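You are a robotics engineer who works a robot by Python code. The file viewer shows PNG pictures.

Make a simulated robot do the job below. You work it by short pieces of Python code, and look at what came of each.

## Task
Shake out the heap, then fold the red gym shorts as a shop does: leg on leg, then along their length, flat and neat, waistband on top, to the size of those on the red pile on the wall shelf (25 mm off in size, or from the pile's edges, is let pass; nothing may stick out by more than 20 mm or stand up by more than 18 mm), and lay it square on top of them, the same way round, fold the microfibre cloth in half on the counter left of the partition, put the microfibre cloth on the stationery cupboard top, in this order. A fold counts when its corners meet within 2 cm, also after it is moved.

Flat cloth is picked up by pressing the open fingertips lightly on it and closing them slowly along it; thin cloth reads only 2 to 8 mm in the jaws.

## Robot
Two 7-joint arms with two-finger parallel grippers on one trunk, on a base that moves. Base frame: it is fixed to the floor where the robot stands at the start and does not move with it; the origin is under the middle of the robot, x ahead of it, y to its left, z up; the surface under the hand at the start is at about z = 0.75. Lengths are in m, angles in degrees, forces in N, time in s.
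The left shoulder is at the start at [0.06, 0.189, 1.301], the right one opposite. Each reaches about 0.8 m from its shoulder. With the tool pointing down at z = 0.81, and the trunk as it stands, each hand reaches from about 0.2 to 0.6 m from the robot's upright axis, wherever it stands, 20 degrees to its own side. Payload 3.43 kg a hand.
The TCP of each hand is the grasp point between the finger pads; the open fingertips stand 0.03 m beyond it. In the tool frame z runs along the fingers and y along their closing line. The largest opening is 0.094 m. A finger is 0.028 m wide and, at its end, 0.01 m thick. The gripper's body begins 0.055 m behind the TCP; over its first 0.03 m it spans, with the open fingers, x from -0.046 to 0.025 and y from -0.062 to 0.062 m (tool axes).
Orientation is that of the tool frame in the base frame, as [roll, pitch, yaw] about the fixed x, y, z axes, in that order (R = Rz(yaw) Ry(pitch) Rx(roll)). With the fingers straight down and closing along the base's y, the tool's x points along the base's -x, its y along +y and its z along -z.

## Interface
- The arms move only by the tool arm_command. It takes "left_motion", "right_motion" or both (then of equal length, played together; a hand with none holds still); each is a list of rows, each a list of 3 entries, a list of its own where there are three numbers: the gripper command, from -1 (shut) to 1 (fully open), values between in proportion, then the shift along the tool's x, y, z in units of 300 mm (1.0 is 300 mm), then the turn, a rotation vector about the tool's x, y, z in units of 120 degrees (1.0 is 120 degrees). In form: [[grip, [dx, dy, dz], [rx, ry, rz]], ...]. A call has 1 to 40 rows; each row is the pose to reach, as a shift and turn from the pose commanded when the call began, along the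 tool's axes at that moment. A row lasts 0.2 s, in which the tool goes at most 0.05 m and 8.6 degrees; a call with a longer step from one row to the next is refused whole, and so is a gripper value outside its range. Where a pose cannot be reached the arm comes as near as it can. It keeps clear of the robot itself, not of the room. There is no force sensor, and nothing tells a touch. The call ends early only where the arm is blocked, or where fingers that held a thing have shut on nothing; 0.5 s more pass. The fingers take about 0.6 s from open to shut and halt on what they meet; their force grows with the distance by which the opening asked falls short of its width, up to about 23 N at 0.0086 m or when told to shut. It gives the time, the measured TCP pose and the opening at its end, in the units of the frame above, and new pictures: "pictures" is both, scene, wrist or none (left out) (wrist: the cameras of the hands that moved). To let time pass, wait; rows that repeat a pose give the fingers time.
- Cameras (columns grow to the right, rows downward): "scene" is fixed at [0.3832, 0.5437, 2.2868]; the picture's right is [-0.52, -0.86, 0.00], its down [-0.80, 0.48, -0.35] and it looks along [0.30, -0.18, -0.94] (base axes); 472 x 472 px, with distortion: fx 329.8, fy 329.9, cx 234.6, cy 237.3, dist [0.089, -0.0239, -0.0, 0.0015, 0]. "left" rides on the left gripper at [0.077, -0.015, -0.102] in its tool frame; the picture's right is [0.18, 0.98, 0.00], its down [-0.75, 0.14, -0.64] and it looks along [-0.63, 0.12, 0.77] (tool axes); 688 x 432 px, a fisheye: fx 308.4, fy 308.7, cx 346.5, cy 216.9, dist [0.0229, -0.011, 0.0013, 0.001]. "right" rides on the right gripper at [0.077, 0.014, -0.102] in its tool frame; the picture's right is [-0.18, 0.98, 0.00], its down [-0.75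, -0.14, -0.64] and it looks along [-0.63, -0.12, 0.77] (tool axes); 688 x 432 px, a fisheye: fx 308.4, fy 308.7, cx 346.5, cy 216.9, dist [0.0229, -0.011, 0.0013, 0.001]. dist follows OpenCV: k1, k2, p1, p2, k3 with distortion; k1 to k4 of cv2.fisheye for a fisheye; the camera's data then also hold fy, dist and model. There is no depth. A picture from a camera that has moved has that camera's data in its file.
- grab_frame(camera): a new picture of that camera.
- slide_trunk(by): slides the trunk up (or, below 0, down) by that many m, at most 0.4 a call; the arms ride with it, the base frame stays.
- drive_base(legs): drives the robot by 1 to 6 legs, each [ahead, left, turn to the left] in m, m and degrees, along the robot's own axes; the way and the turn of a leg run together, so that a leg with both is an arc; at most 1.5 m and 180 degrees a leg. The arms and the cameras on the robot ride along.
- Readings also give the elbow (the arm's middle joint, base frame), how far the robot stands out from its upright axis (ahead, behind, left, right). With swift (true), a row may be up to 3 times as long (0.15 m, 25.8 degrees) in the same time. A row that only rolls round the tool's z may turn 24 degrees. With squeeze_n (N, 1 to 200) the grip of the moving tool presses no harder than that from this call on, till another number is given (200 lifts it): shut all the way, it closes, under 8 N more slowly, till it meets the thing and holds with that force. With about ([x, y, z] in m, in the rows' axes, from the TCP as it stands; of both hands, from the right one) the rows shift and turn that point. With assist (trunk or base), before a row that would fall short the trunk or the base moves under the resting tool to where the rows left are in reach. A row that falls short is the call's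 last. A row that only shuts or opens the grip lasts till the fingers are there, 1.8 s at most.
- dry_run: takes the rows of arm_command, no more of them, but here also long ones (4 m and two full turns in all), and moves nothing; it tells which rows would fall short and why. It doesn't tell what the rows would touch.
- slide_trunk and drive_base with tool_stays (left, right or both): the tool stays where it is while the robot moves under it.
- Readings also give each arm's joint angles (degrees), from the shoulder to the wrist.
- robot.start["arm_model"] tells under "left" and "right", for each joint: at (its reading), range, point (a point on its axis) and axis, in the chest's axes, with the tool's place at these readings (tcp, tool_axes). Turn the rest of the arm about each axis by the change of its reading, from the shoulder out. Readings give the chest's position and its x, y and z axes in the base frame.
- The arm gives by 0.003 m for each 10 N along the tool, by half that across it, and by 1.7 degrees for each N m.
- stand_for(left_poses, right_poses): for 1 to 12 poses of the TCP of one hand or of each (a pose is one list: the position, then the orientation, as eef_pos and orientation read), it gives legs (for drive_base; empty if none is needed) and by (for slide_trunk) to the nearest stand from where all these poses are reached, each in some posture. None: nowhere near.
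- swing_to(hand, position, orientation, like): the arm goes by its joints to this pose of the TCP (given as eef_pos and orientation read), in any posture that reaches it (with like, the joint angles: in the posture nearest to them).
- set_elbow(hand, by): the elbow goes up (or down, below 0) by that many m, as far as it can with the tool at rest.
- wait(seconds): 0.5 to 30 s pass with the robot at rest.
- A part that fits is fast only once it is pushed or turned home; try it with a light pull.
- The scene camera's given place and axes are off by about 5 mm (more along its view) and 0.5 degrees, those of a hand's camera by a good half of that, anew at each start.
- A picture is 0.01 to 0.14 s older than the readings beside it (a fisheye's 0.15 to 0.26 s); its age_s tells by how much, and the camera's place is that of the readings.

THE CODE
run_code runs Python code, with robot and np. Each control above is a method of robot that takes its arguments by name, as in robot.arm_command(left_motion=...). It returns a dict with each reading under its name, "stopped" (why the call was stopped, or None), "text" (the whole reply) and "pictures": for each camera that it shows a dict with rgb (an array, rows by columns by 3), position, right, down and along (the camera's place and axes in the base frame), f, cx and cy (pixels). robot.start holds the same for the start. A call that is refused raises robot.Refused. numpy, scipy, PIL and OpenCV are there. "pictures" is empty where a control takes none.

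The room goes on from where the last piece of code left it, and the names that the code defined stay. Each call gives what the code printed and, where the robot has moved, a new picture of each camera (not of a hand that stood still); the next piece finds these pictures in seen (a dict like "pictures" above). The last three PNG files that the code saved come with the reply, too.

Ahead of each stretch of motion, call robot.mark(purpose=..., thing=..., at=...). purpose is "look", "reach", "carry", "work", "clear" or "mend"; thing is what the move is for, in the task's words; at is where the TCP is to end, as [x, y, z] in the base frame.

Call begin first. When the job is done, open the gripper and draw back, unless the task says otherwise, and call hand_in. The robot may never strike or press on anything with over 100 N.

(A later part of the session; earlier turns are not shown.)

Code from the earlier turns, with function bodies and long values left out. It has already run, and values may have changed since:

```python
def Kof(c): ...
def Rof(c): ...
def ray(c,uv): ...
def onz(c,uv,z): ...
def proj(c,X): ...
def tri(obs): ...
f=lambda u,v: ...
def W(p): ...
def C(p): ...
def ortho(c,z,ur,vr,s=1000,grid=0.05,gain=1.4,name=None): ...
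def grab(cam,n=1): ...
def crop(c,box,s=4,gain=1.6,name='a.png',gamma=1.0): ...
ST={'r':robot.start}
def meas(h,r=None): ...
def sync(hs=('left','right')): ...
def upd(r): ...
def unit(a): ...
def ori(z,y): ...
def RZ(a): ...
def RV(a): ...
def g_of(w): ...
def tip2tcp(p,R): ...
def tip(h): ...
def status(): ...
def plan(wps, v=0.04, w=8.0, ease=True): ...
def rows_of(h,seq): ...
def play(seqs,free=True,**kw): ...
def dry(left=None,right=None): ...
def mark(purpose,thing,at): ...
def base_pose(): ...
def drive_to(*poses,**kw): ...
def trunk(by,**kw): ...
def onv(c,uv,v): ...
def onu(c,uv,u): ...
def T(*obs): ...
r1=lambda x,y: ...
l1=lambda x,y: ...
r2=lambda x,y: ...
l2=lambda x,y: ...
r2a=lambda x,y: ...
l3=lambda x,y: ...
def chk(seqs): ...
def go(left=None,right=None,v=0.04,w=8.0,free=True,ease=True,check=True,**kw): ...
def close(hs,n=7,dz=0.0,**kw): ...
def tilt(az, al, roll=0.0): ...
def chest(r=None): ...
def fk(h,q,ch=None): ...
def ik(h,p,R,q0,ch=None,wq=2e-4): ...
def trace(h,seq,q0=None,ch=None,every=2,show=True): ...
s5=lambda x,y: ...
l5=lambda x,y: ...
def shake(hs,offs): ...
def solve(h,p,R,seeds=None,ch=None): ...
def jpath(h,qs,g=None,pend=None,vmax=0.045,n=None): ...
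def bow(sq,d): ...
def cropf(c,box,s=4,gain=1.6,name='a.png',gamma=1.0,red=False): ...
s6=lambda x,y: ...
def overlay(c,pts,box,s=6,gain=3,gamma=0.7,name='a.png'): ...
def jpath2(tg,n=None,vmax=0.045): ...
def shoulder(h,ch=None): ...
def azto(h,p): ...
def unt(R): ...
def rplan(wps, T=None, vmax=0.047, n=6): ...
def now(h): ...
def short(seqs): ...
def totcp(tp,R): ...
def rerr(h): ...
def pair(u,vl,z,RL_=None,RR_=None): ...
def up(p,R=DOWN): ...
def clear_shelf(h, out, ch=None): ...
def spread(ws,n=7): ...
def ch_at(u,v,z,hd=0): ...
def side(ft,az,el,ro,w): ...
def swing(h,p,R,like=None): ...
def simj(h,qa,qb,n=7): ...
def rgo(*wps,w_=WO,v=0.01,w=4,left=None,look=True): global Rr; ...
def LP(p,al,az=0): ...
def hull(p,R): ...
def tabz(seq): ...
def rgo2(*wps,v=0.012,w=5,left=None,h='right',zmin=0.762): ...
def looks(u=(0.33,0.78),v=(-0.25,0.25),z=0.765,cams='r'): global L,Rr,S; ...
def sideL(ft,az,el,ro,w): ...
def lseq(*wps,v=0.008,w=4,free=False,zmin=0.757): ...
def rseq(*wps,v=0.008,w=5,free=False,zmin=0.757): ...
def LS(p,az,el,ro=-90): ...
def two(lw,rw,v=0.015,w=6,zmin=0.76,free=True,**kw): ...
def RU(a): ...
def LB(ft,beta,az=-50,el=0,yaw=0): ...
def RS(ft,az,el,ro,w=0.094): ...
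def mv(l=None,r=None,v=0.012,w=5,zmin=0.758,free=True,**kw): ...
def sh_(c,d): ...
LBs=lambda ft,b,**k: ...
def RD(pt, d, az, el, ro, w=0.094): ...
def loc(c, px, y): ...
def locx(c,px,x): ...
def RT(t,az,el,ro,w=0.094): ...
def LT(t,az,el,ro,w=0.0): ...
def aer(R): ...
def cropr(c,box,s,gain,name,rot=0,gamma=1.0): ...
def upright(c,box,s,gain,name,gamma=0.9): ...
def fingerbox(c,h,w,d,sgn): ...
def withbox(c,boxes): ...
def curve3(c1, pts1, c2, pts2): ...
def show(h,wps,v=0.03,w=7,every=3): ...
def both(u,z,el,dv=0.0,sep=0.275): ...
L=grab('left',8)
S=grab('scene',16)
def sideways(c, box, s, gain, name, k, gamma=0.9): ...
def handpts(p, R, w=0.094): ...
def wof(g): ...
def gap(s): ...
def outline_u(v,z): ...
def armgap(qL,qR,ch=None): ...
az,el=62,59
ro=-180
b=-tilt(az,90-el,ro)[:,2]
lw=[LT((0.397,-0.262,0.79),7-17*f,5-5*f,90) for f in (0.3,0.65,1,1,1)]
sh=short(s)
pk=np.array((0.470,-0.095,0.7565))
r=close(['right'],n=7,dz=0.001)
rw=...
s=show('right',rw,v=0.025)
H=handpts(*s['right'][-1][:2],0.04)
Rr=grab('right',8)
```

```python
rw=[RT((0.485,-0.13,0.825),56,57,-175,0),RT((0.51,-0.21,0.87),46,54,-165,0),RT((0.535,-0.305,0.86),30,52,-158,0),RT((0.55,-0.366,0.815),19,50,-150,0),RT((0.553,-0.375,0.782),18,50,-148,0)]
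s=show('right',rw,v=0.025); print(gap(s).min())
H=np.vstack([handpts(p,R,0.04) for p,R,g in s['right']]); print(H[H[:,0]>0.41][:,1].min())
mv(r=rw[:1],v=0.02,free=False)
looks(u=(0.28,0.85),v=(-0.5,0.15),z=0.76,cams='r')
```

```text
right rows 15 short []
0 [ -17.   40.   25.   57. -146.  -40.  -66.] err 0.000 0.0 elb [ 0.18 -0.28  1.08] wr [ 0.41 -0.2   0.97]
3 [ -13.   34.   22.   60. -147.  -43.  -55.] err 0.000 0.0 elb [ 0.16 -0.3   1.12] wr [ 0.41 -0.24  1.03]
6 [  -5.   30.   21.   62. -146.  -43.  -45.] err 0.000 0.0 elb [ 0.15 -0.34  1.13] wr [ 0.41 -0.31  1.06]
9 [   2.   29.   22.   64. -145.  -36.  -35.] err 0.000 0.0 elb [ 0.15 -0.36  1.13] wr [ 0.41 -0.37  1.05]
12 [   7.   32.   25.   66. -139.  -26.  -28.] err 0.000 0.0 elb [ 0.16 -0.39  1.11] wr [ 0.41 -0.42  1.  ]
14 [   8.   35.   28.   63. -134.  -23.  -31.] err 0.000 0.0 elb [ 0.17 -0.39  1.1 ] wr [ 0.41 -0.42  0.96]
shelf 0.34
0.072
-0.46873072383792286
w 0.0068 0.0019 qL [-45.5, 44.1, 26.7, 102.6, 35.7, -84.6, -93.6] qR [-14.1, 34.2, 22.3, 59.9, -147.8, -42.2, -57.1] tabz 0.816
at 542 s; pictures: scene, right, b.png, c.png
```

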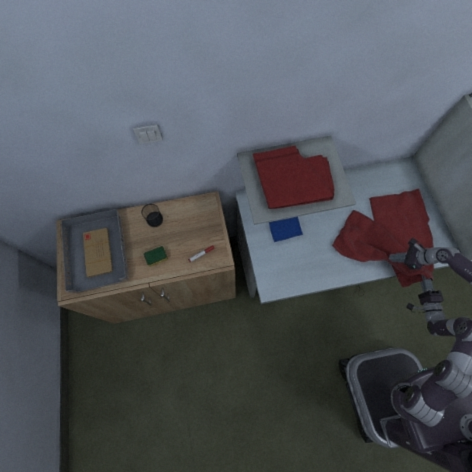

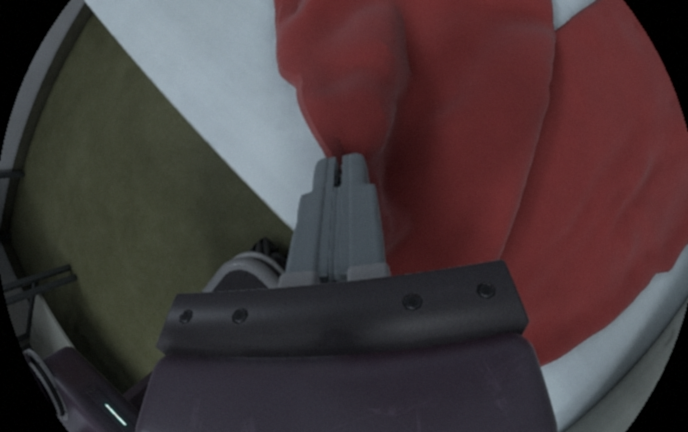

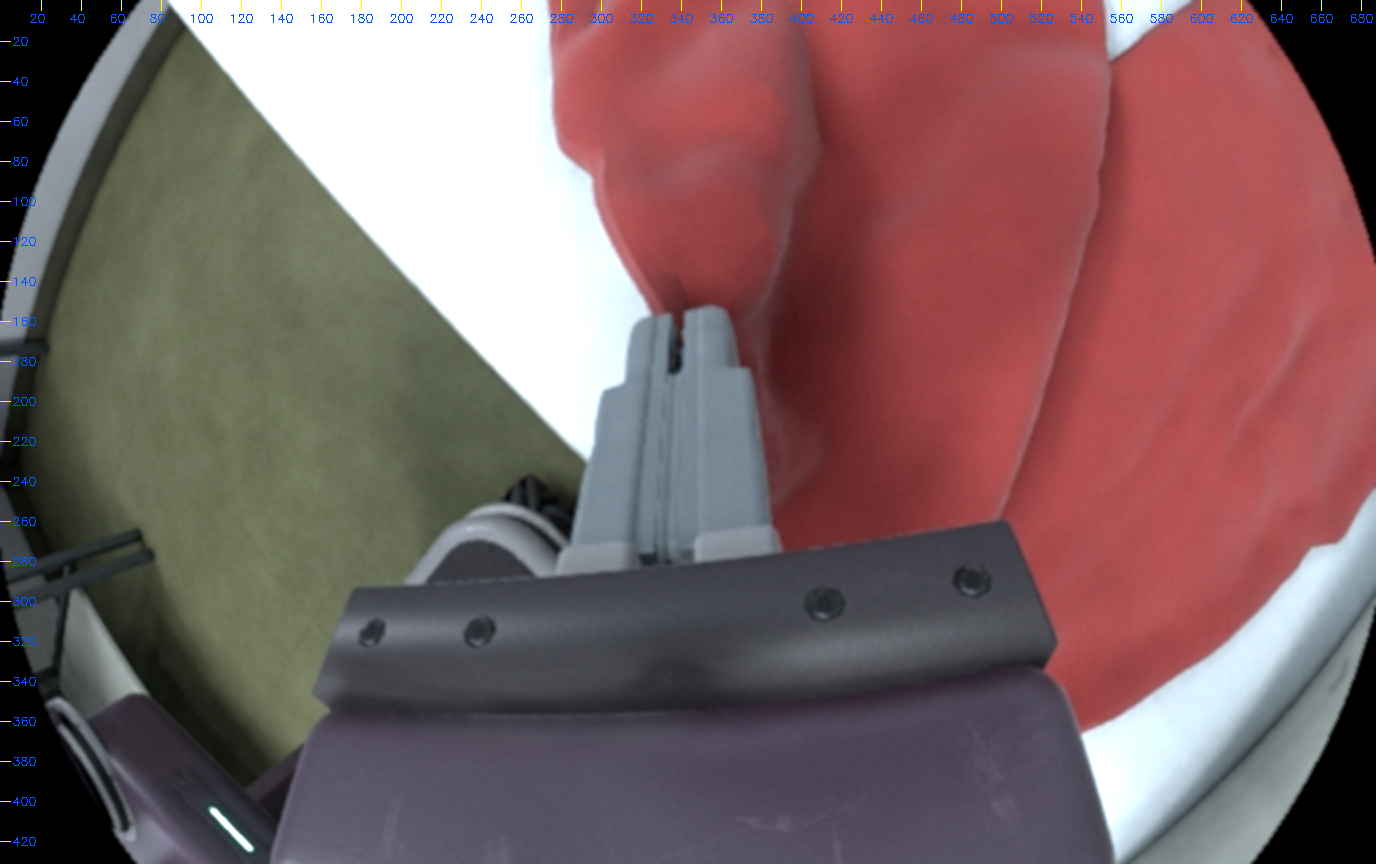

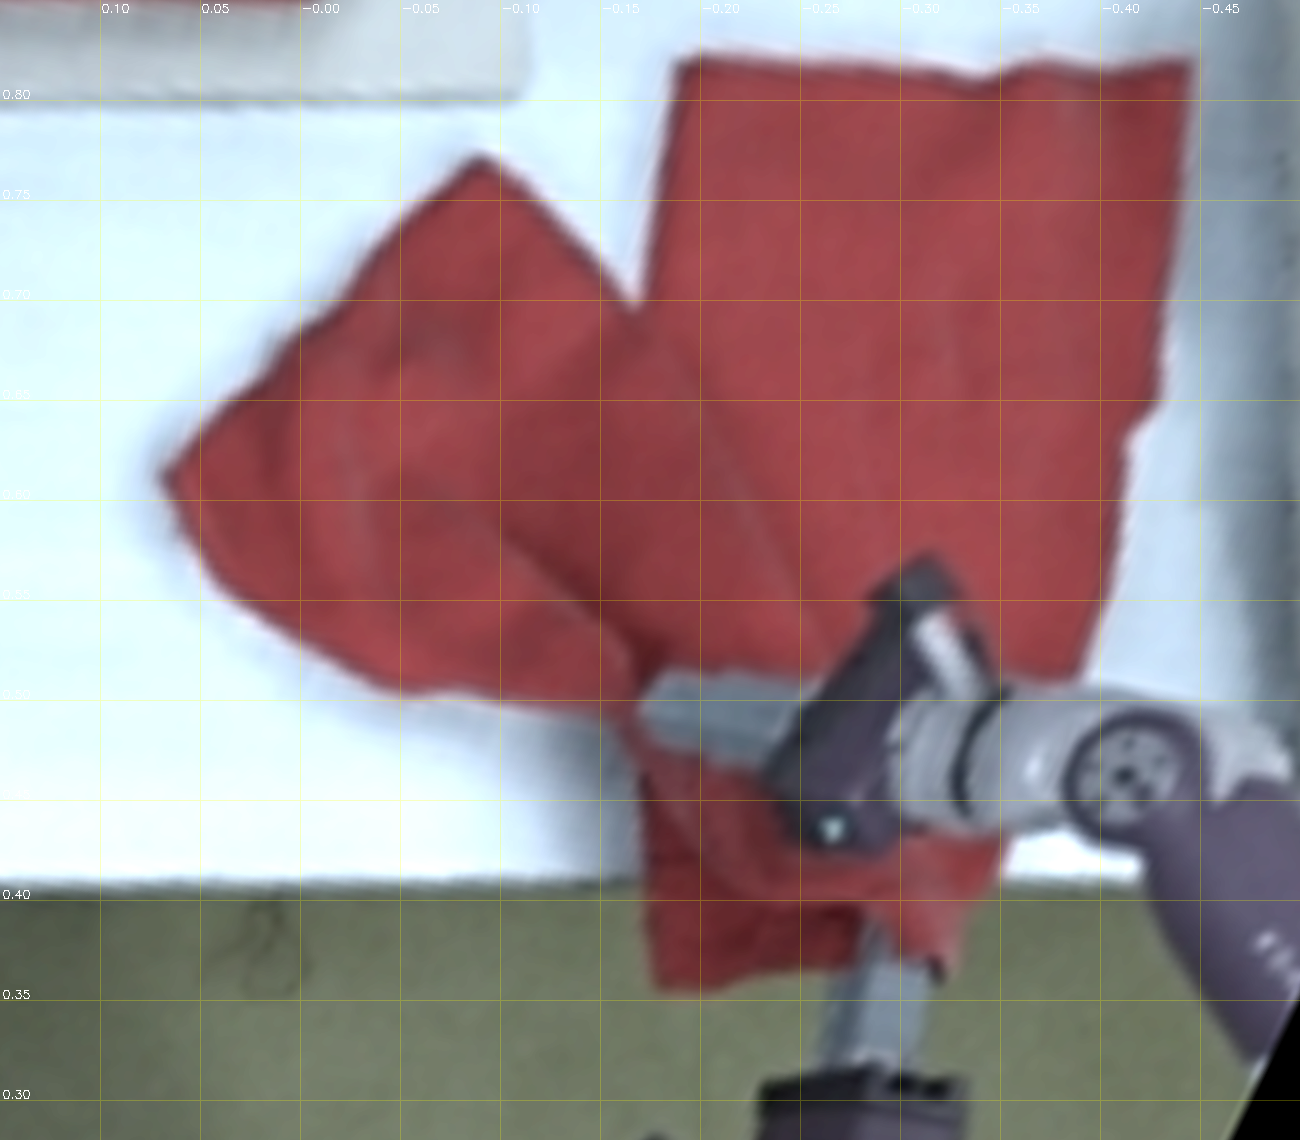

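```python
lw=[LT((0.397,-0.262,0.79),a,e,90) for a,e in ((-9,0),(-4,1),(1,3),(3,3))]
mark('work','red gym shorts',rw[-1][0])
mv(lw,rw[1:],v=0.025,free=False)
looks(u=(0.28,0.85),v=(-0.5,0.15),z=0.76,cams='lr')
```

```text
w 0.0068 0.0019 qL [-51.4, 46.6, 22.5, 97.0, 55.5, -79.1, -101.5] qR [7.6, 34.7, 27.2, 64.8, -134.1, -22.5, -32.0] tabz 0.801
at 545 s; pictures: scene, right, left, b.png, a.png, c.png
```

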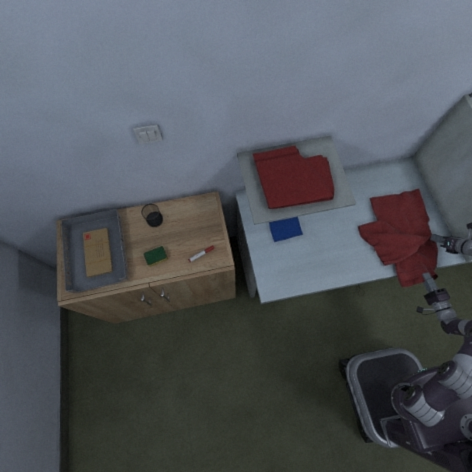

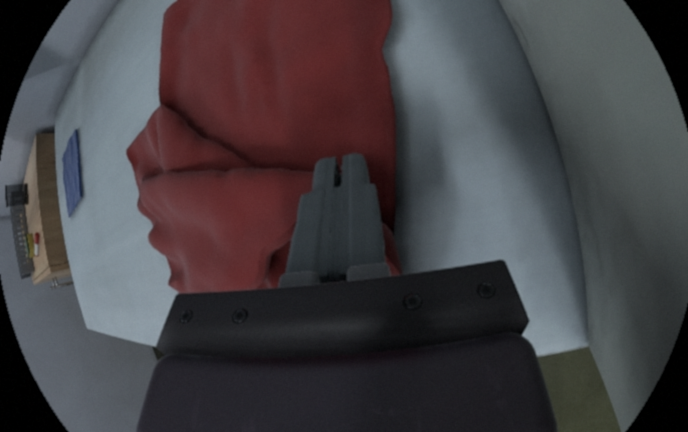

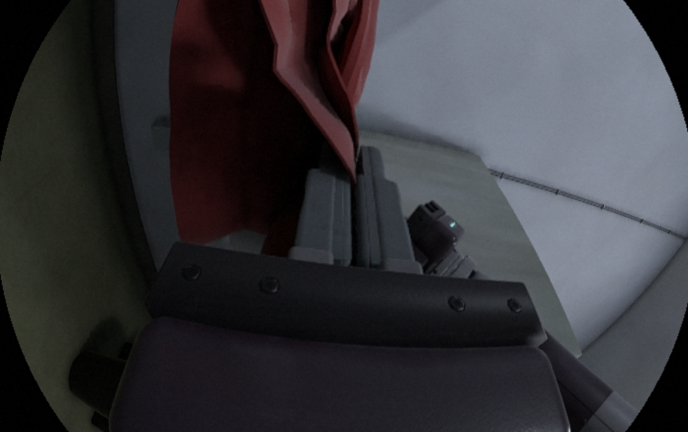

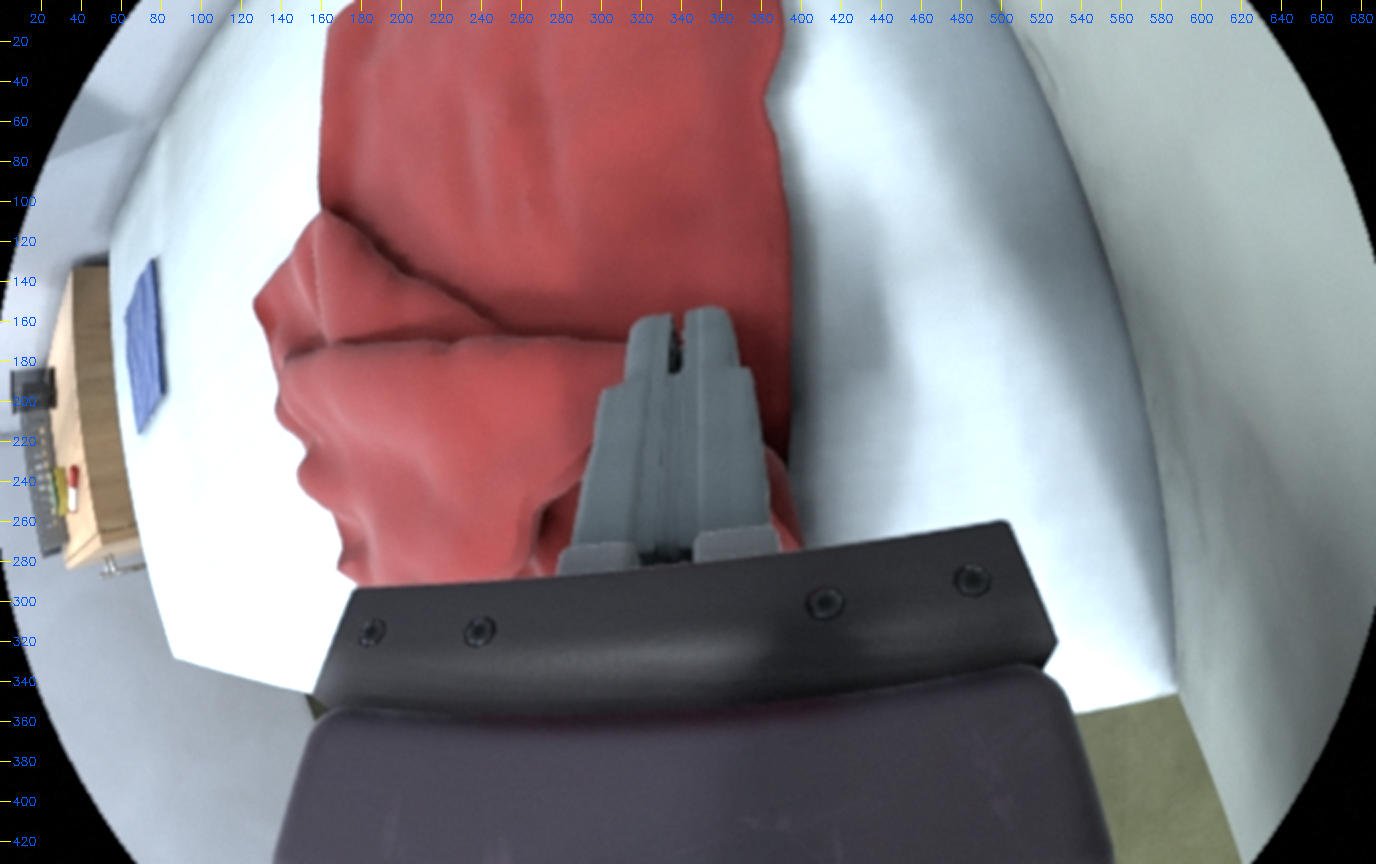

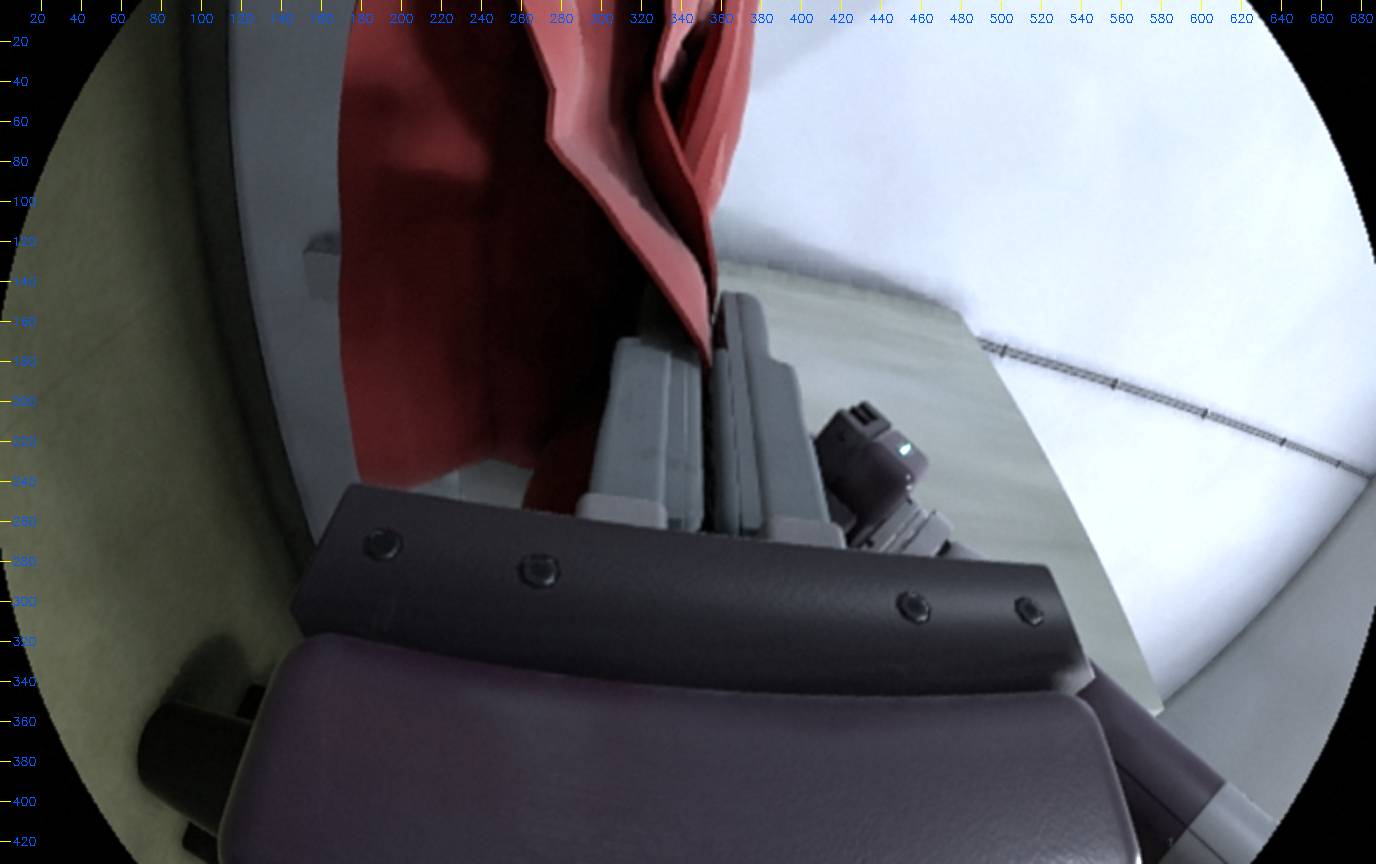

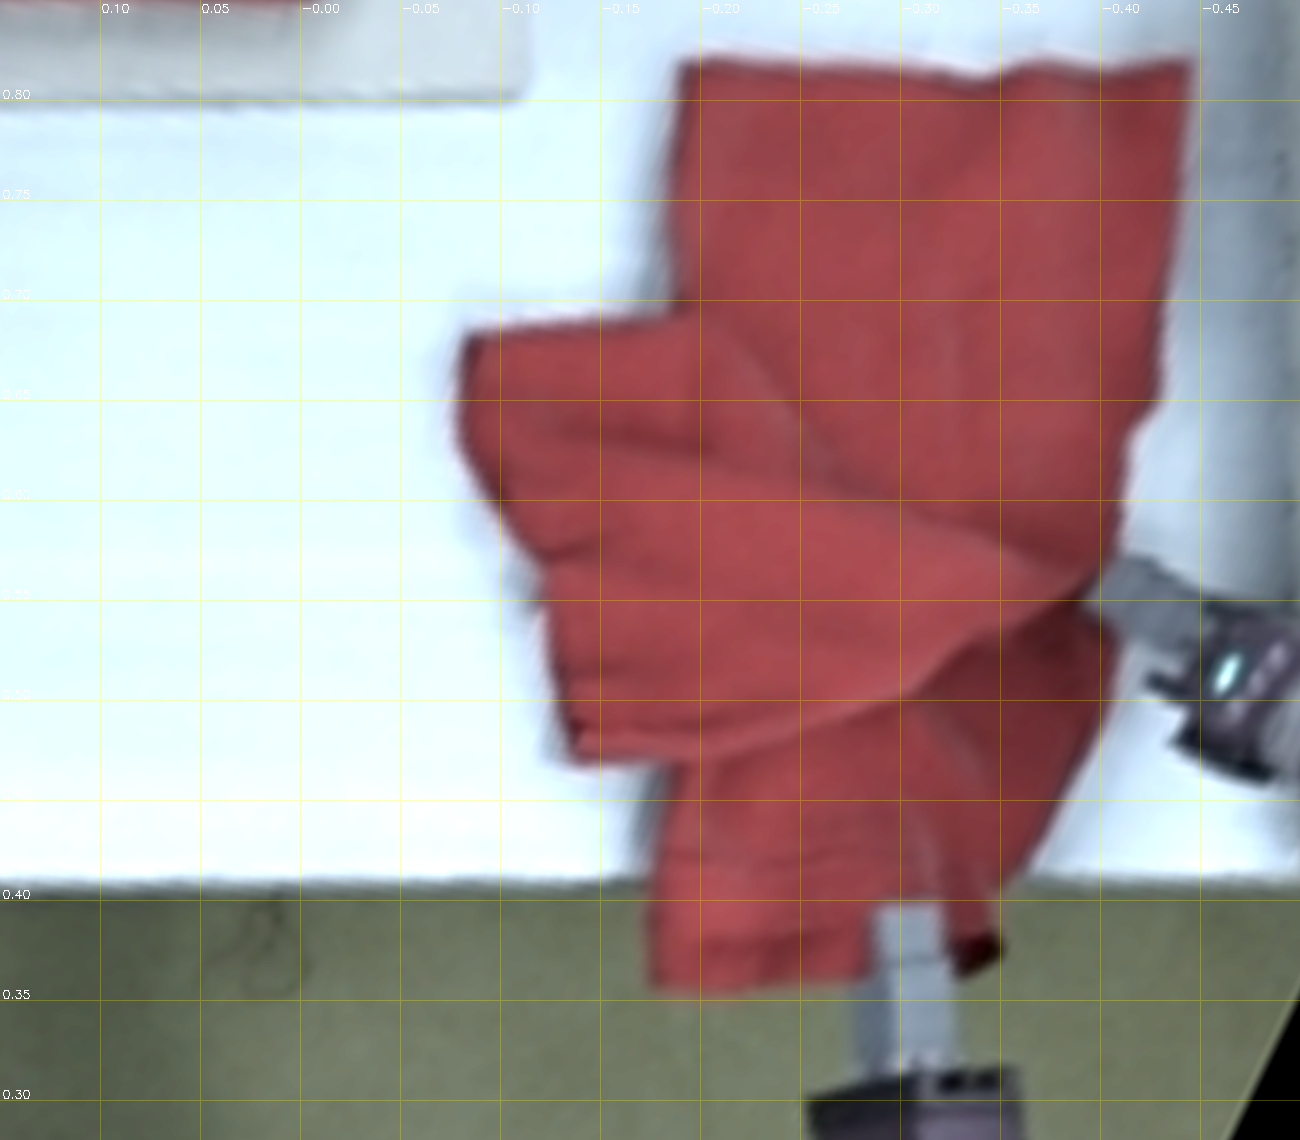

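```python
rw=[RT((0.553,-0.375,0.783),18,50,-148,0.03),RT((0.545,-0.373,0.818),18,49,-146,0.042),RT((0.45,-0.365,0.85),22,35,-120,0.07),RT((0.355,-0.378,0.815),35,15,-98,0.094),RT((0.325,-0.38,0.752),45,2,-90,0.094)]
s=plan({'right':rw},v=[0.004,0.02,0.035,0.035,0.03],w=7); print(len(s['right']),short(s),gap(s).min())
H=np.vstack([handpts(p,R,wof(g)) for p,R,g in s['right']]); print(H[H[:,0]>0.40][:,1].min(),H[H[:,0]>0.41][:,2].min())
assert not short(s) and H[H[:,0]>0.40][:,1].min()>-0.475
mark('reach','red gym shorts',rw[-1][0])
mv(r=rw,v=[0.004,0.02,0.035,0.035,0.03],w=7)
looks(u=(0.28,0.85),v=(-0.5,0.15),z=0.76,cams='lr')
sideways(Rr,(220,0,500,300),s=4,gain=2,name='b.png',k=1)
sideways(L,(130,0,430,300),s=4,gain=2.4,name='a.png',k=-1,gamma=0.75)
```

```text
13 [] 0.05
-0.4940478126244737 0.7675527349975001
Traceback (most recent call last):
  File "code247", line 5, in <module>
    assert not short(s) and H[H[:,0]>0.40][:,1].min()>-0.475
           ^^^^^^^^^^^^^^^^^^^^^^^^^^^^^^^^^^^^^^^^^^^^^^^^^
AssertionError
at 545 s; pictures: scene
```

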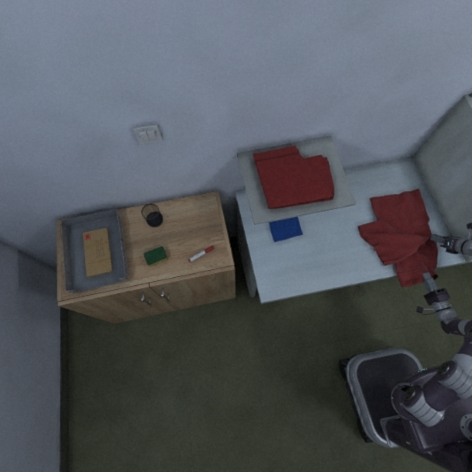

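```python
rw=[RT((0.553,-0.375,0.783),18,50,-148,0.03),RT((0.543,-0.368,0.818),18,49,-148,0.042),RT((0.44,-0.35,0.85),18,35,-142,0.07),RT((0.355,-0.372,0.82),30,17,-112,0.094),RT((0.325,-0.38,0.752),45,2,-90,0.094)]
vv=[0.004,0.02,0.035,0.035,0.03]
s=plan({'right':rw},v=vv,w=7); print(len(s['right']),short(s),gap(s).min())
H=np.vstack([handpts(p,R,wof(g)) for p,R,g in s['right']]); print(H[H[:,0]>0.40][:,1].min(),H[H[:,0]>0.41][:,2].min())
assert not short(s) and H[H[:,0]>0.40][:,1].min()>-0.475
mark('reach','red gym shorts',rw[-1][0])
mv(r=rw,v=vv,w=7)
looks(u=(0.28,0.85),v=(-0.5,0.15),z=0.76,cams='lr')
sideways(Rr,(220,0,500,300),s=4,gain=2,name='b.png',k=1)
sideways(L,(130,0,430,300),s=4,gain=2.4,name='a.png',k=-1,gamma=0.75)
```

```text
15 [] 0.034
-0.4707084646090189 0.7676702926763858
w 0.0068 0.092 qL [-51.3, 44.9, 27.0, 93.7, 55.4, -78.7, -101.9] qR [39.2, 20.5, 77.5, 70.0, -84.9, -86.8, -78.2] tabz 0.801
at 549 s; pictures: scene, right, c.png, b.png, a.png
```

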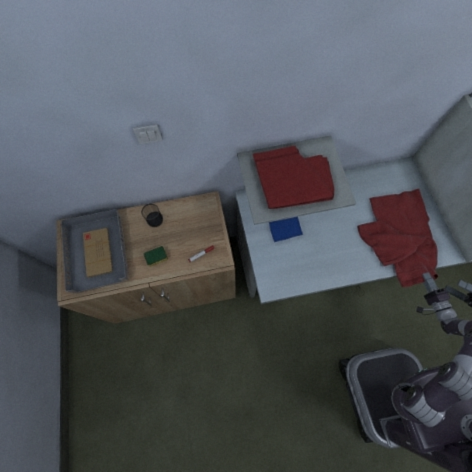

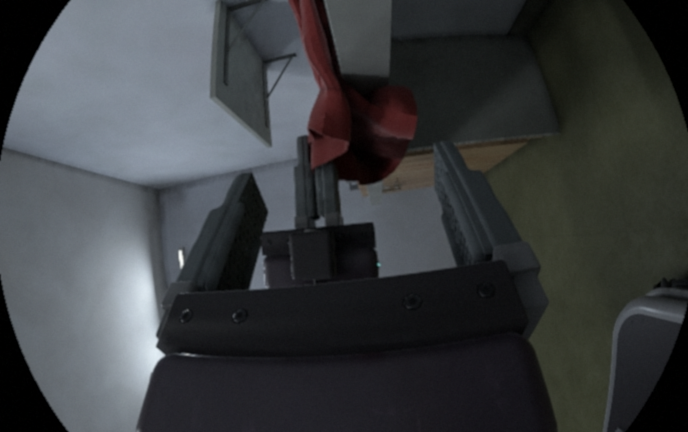

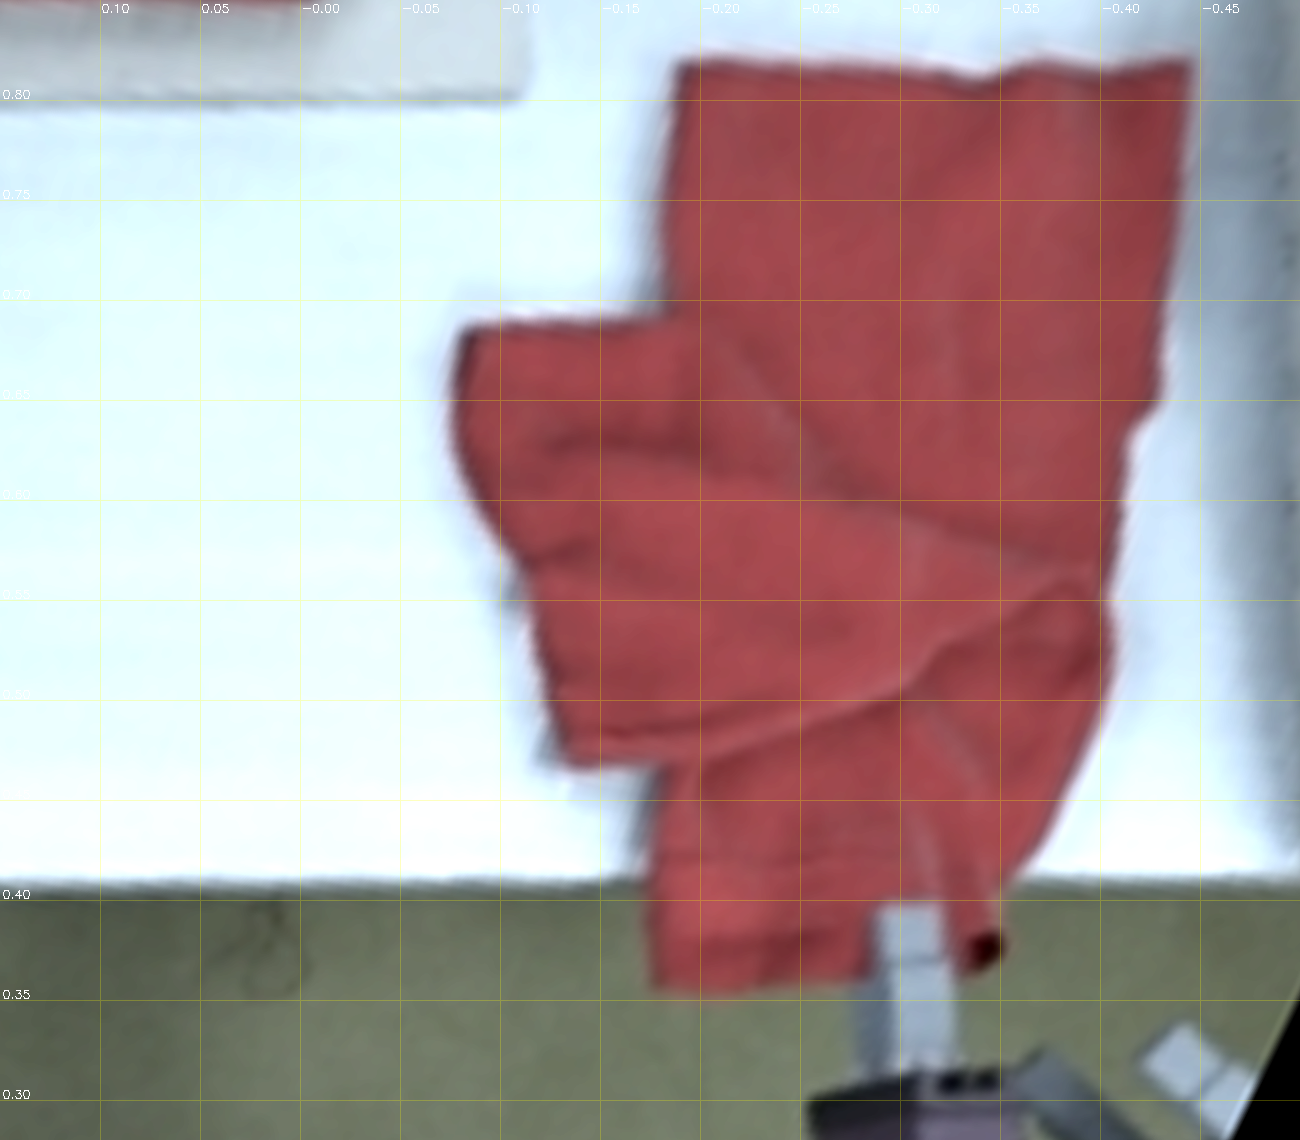

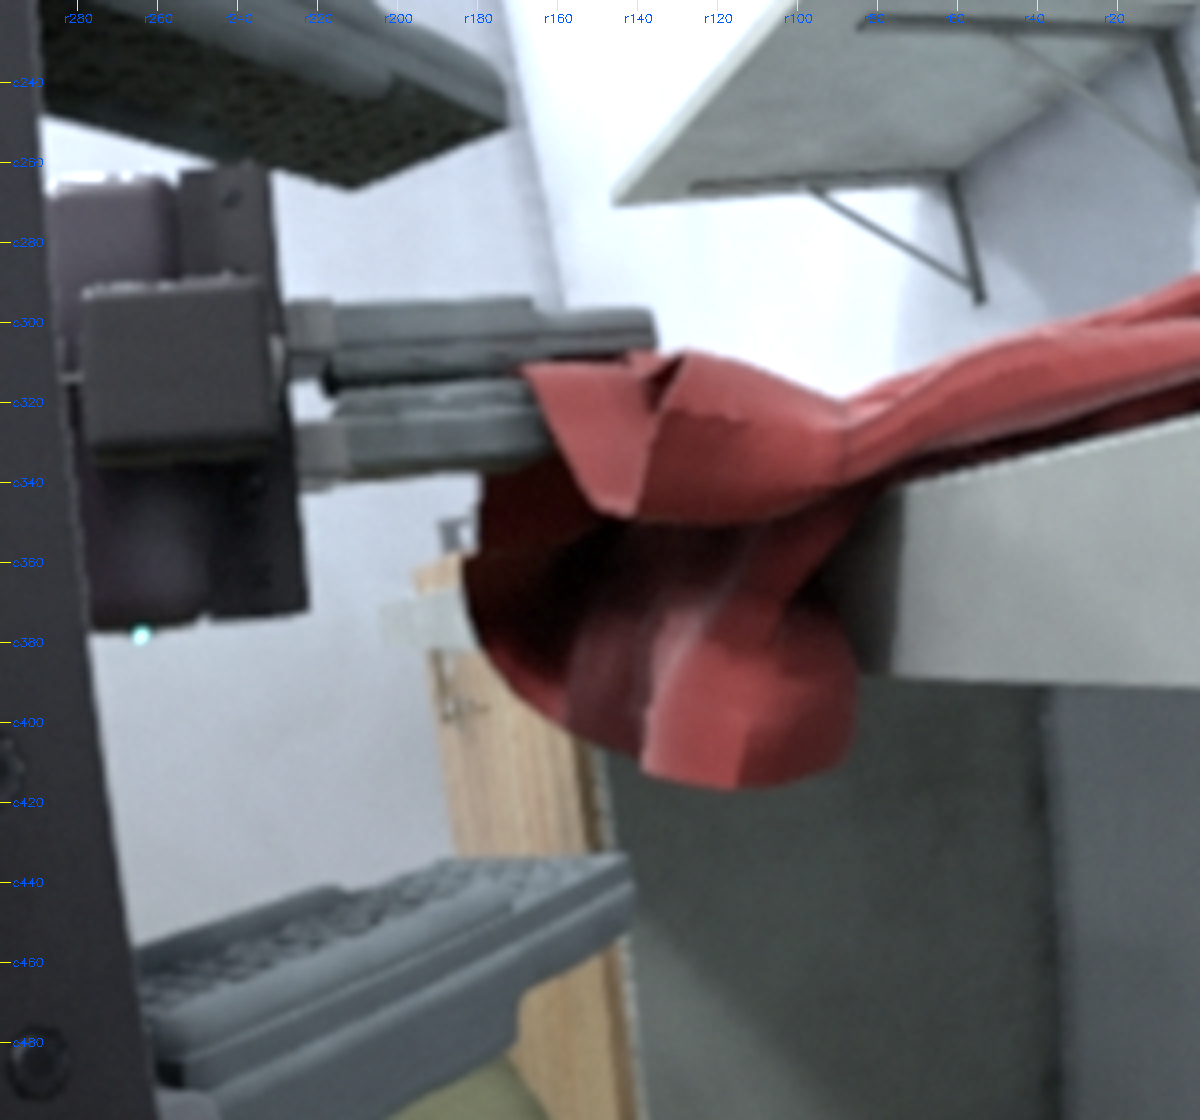

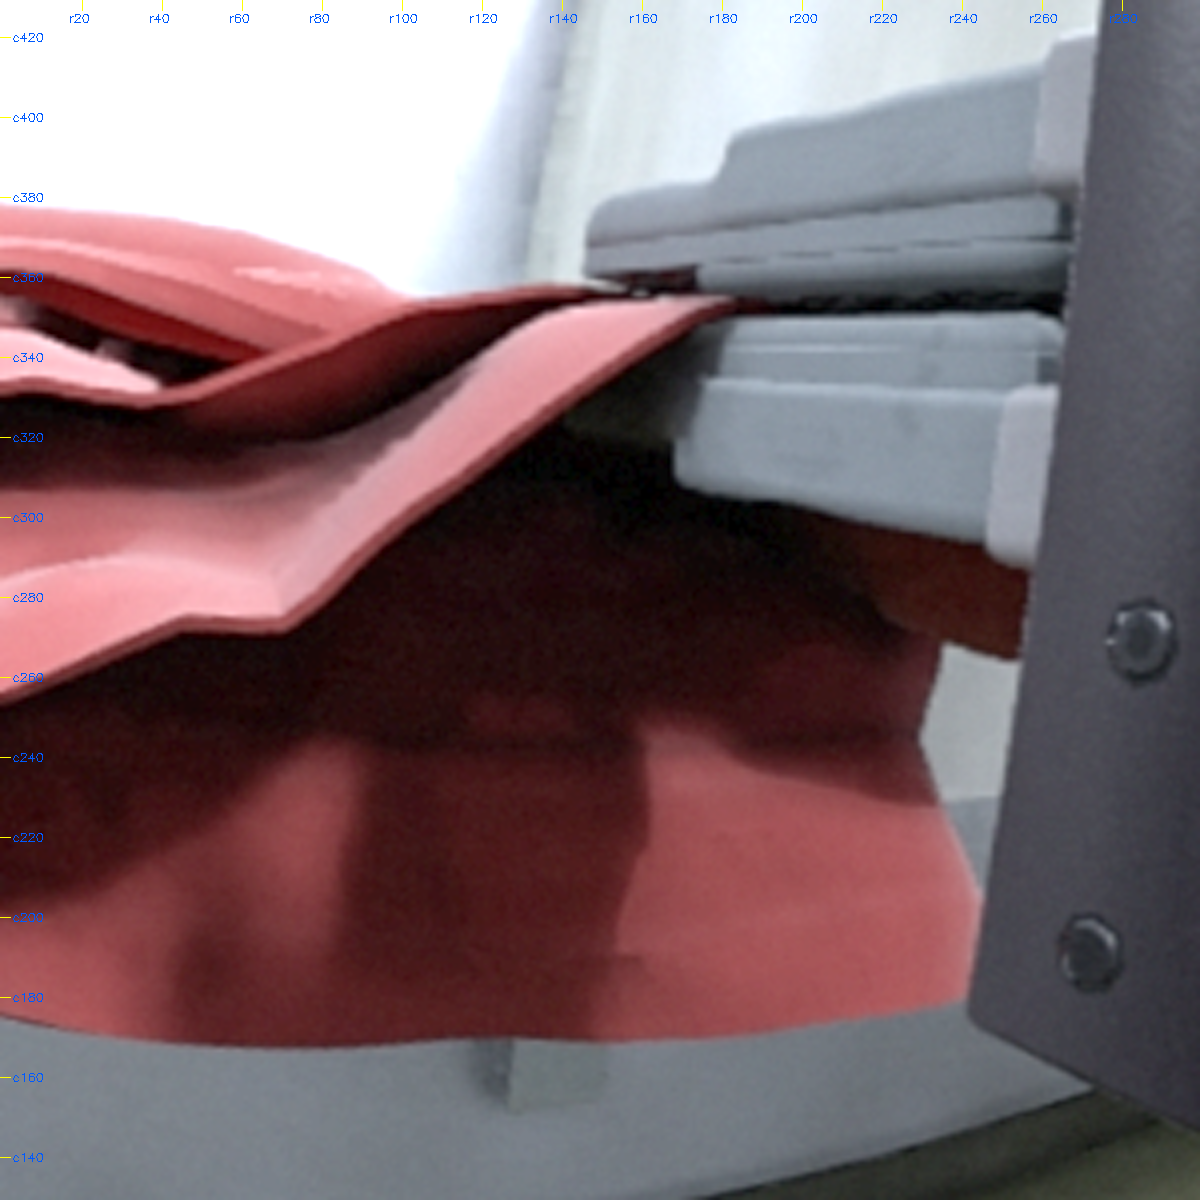

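```python
status()
print('Rcam',C(Rr['position']).round(3),'Lcam',C(L['position']).round(3))
PX=lambda *rc: np.array([[c_,r_] for r_,c_ in rc],float)
print('lower end'); 
for a,b in (((139,412),(241,181)),((139,412),(200,172)),((139,412),(150,169)),((115,416),(241,181)),((125,416),(241,181)),((107,380),(228,244)),((122,378),(228,244))): print(a,b,T((Rr,a[::-1]),(L,b[::-1])))
for v in (-0.31,-0.29,-0.27,-0.25): print(v,onv(Rr,PX((139,412),(116,417),(100,414),(90,408),(85,392),(92,372)),v).round(3).tolist())
print('upper end')
for v in (-0.33,-0.315,-0.30,-0.28): print(v,onv(Rr,PX((168,311),(150,346),(141,348),(135,322),(128,308),(142,308),(88,328)),v).round(3).tolist())
print('edge',onu(Rr,PX((70,340),(0,323),(75,388),(0,391)),0.418).round(3).tolist())
print('L low edge',onu(L,PX((0,175),(70,167),(160,169),(241,181)),0.372).round(3).tolist())
sideways(Rr,(290,60,430,200),s=8,gain=2.4,name='b.png',k=1,gamma=0.75)
ortho(S,0.775,(0.32,0.50),(-0.40,-0.12),s=4000,gain=2.2,name='c.png');
```

```text
t 549.0 stopped None base [-0.1332 -0.168 ] 0.2 chest z 0.9264
  left tcp [ 0.3671 -0.264   0.7912] tip [ 0.397  -0.2625  0.7897] z [ 1.    0.05 -0.05] y [0.05 0.   1.  ] w 0.0068 err [ 0.     -0.0004 -0.0004] 
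      q [-51.3, 44.9, 27.0, 93.7, 55.4, -78.7, -101.9] elb [ 0.099 -0.194  1.056]
  right tcp [ 0.3039 -0.4025  0.7528] tip [ 0.325  -0.3812  0.7517] z [ 0.7   0.71 -0.04] y [-0.03 -0.03 -1.  ] w 0.092 err [0. 0. 0.] 
      q [39.2, 20.5, 77.5, 70.0, -84.9, -86.8, -78.2] elb [ 0.089 -0.49   1.019]
Rcam [ 0.286 -0.529  0.742] Lcam [ 0.261 -0.192  0.782]
lower end
(139, 412) (241, 181) (array([ 0.3617, -0.3024,  0.7081]), [0.0052, 0.0052])
(139, 412) (200, 172) (array([ 0.368 , -0.2817,  0.704 ]), [0.0045, 0.0045])
(139, 412) (150, 169) (array([ 0.3756, -0.2587,  0.7006]), [0.005, 0.005])
(115, 416) (241, 181) (array([ 0.3747, -0.3151,  0.7016]), [0.0032, 0.0032])
(125, 416) (241, 181) (array([ 0.3694, -0.3102,  0.7036]), [0.0046, 0.0046])
(107, 380) (228, 244) (array([ 0.389 , -0.3091,  0.7313]), [0.0081, 0.0081])
(122, 378) (228, 244) (array([ 0.38  , -0.301 ,  0.7344]), [0.0079, 0.0079])
-0.31 [[0.356, -0.31, 0.705], [0.374, -0.31, 0.697], [0.388, -0.31, 0.697], [0.397, -0.31, 0.699], [0.404, -0.31, 0.711], [0.4, -0.31, 0.727]]
-0.29 [[0.363, -0.29, 0.702], [0.382, -0.29, 0.693], [0.397, -0.29, 0.692], [0.407, -0.29, 0.695], [0.414, -0.29, 0.708], [0.411, -0.29, 0.726]]
-0.27 [[0.369, -0.27, 0.698], [0.39, -0.27, 0.689], [0.406, -0.27, 0.688], [0.417, -0.27, 0.692], [0.425, -0.27, 0.705], [0.421, -0.27, 0.725]]
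-0.25 [[0.376, -0.25, 0.695], [0.398, -0.25, 0.685], [0.415, -0.25, 0.684], [0.427, -0.25, 0.688], [0.436, -0.25, 0.702], [0.431, -0.25, 0.723]]
upper end
-0.33 [[0.342, -0.33, 0.779], [0.35, -0.33, 0.754], [0.356, -0.33, 0.751], [0.364, -0.33, 0.768], [0.371, -0.33, 0.777], [0.361, -0.33, 0.779], [0.4, -0.33, 0.759]]
-0.315 [[0.346, -0.315, 0.782], [0.355, -0.315, 0.754], [0.361, -0.315, 0.752], [0.37, -0.315, 0.77], [0.378, -0.315, 0.78], [0.367, -0.315, 0.781], [0.408, -0.315, 0.76]]
-0.3 [[0.351, -0.3, 0.785], [0.36, -0.3, 0.755], [0.367, -0.3, 0.753], [0.376, -0.3, 0.772], [0.384, -0.3, 0.783], [0.372, -0.3, 0.784], [0.417, -0.3, 0.762]]
-0.28 [[0.356, -0.28, 0.788], [0.366, -0.28, 0.757], [0.374, -0.28, 0.754], [0.384, -0.28, 0.775], [0.393, -0.28, 0.786], [0.38, -0.28, 0.788], [0.428, -0.28, 0.763]]
edge [[0.418, -0.322, 0.748], [0.418, -0.4, 0.748], [0.418, -0.302, 0.711], [0.418, -0.391, 0.71]]
L low edge [[0.372, -0.191, 0.713], [0.372, -0.219, 0.711], [0.372, -0.26, 0.708], [0.372, -0.311, 0.707]]
at 549 s; pictures: b.png, c.png
```

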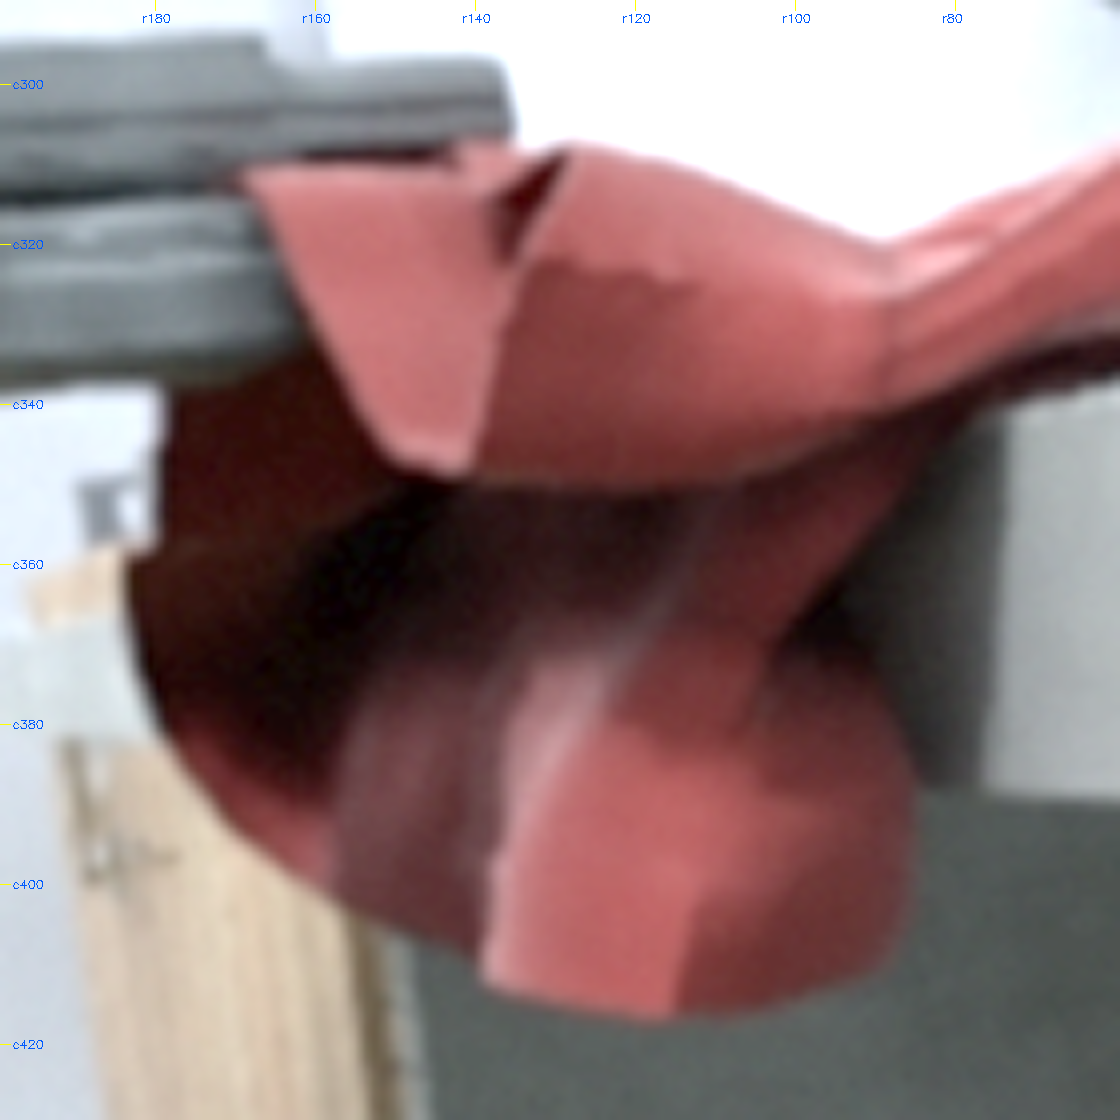

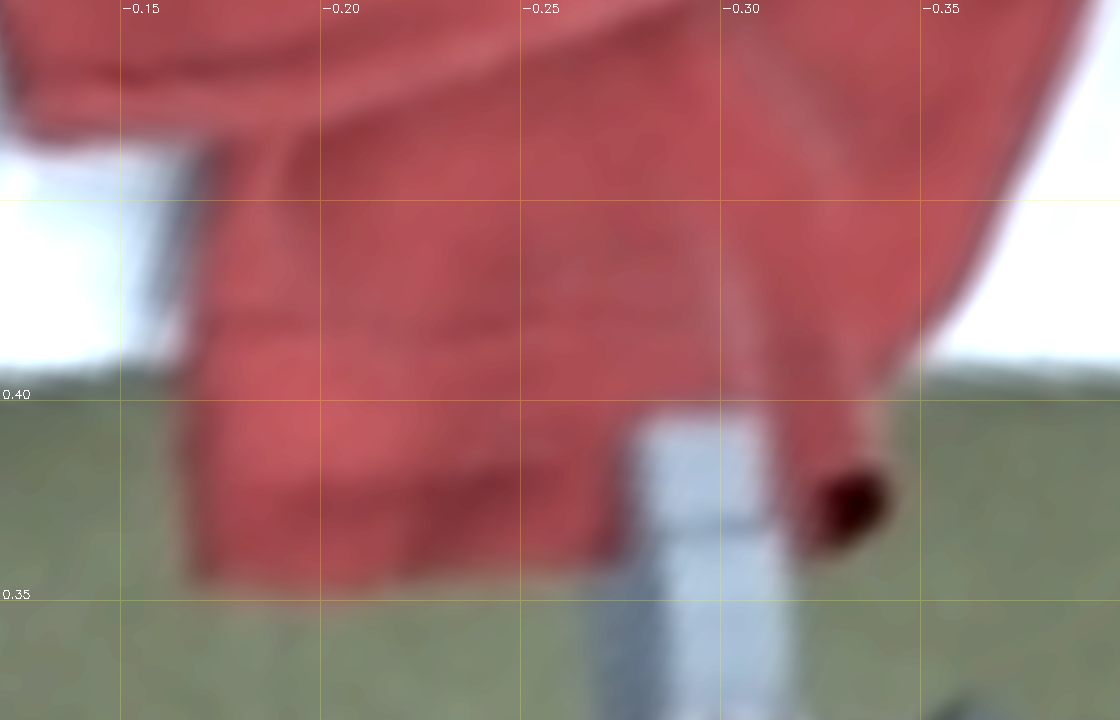

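```python
rw=[RT((0.342,-0.35,0.733),36,0,-90),RT((0.385,-0.30,0.731),31,0,-90),RT((0.432,-0.268,0.731),30,0,-90)]
lw=[LT((0.394,-0.24,0.777),-3,1,90),LT((0.392,-0.229,0.772),-6,0,90),LT((0.392,-0.229,0.772),-6,0,90)]
s=plan({'left':lw,'right':rw},v=0.012,w=5); print(len(s['right']),short(s),gap(s))
H=np.vstack([hull(p,R) for p,R,g in s['right']]); print(H[:,0].max())
trace('right',s['right'],every=20); trace('left',s['left'],every=20);
```

```text
14 [] [0.058 0.06  0.062 0.063 0.062 0.061 0.058 0.05  0.041 0.031 0.024 0.023
 0.023 0.021]
0.3824070785647895
0 [ 38.  21.  78.  70. -83. -87. -79.] err 0.000 0.0 elb [ 0.09 -0.49  1.02] wr [ 0.16 -0.54  0.76]
13 [  5.  28.  78.  64. -36. -81. -84.] err 0.000 0.0 elb [ 0.14 -0.38  0.99] wr [ 0.23 -0.39  0.73]
0 [ -51.   45.   27.   94.   54.  -79. -101.] err 0.000 0.0 elb [ 0.1  -0.19  1.05] wr [ 0.16 -0.27  0.8 ]
13 [-44.  44.  34.  99.  38. -88. -92.] err 0.000 0.0 elb [ 0.12 -0.17  1.04] wr [ 0.16 -0.2   0.77]
at 549 s; pictures: scene
```

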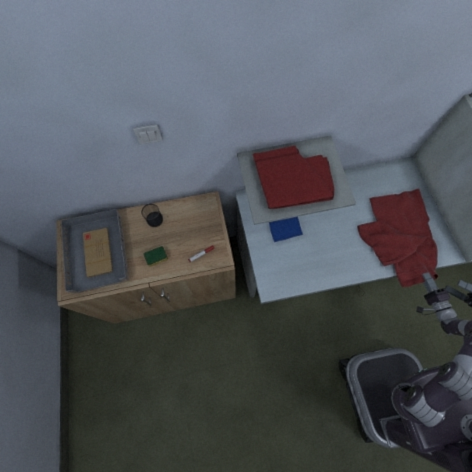

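```python
mark('reach','red gym shorts',rw[-1][0])
mv([LT((0.392,-0.229,0.772),-6,0,90)],[RT((0.345,-0.325,0.731),30,0,-90)],v=0.014)
looks(u=(0.28,0.6),v=(-0.45,-0.05),z=0.76,cams='lr')
sideways(Rr,(220,0,500,300),s=4,gain=2,name='b.png',k=1)
sideways(L,(130,0,430,300),s=4,gain=2.4,name='a.png',k=-1,gamma=0.75)
```

```text
w 0.0068 0.092 qL [-44.2, 43.9, 34.8, 98.4, 38.0, -88.0, -91.8] qR [21.5, 21.1, 83.5, 77.0, -51.3, -91.0, -91.4] tabz 9
at 551 s; pictures: scene, right, left, c.png, b.png, a.png
```

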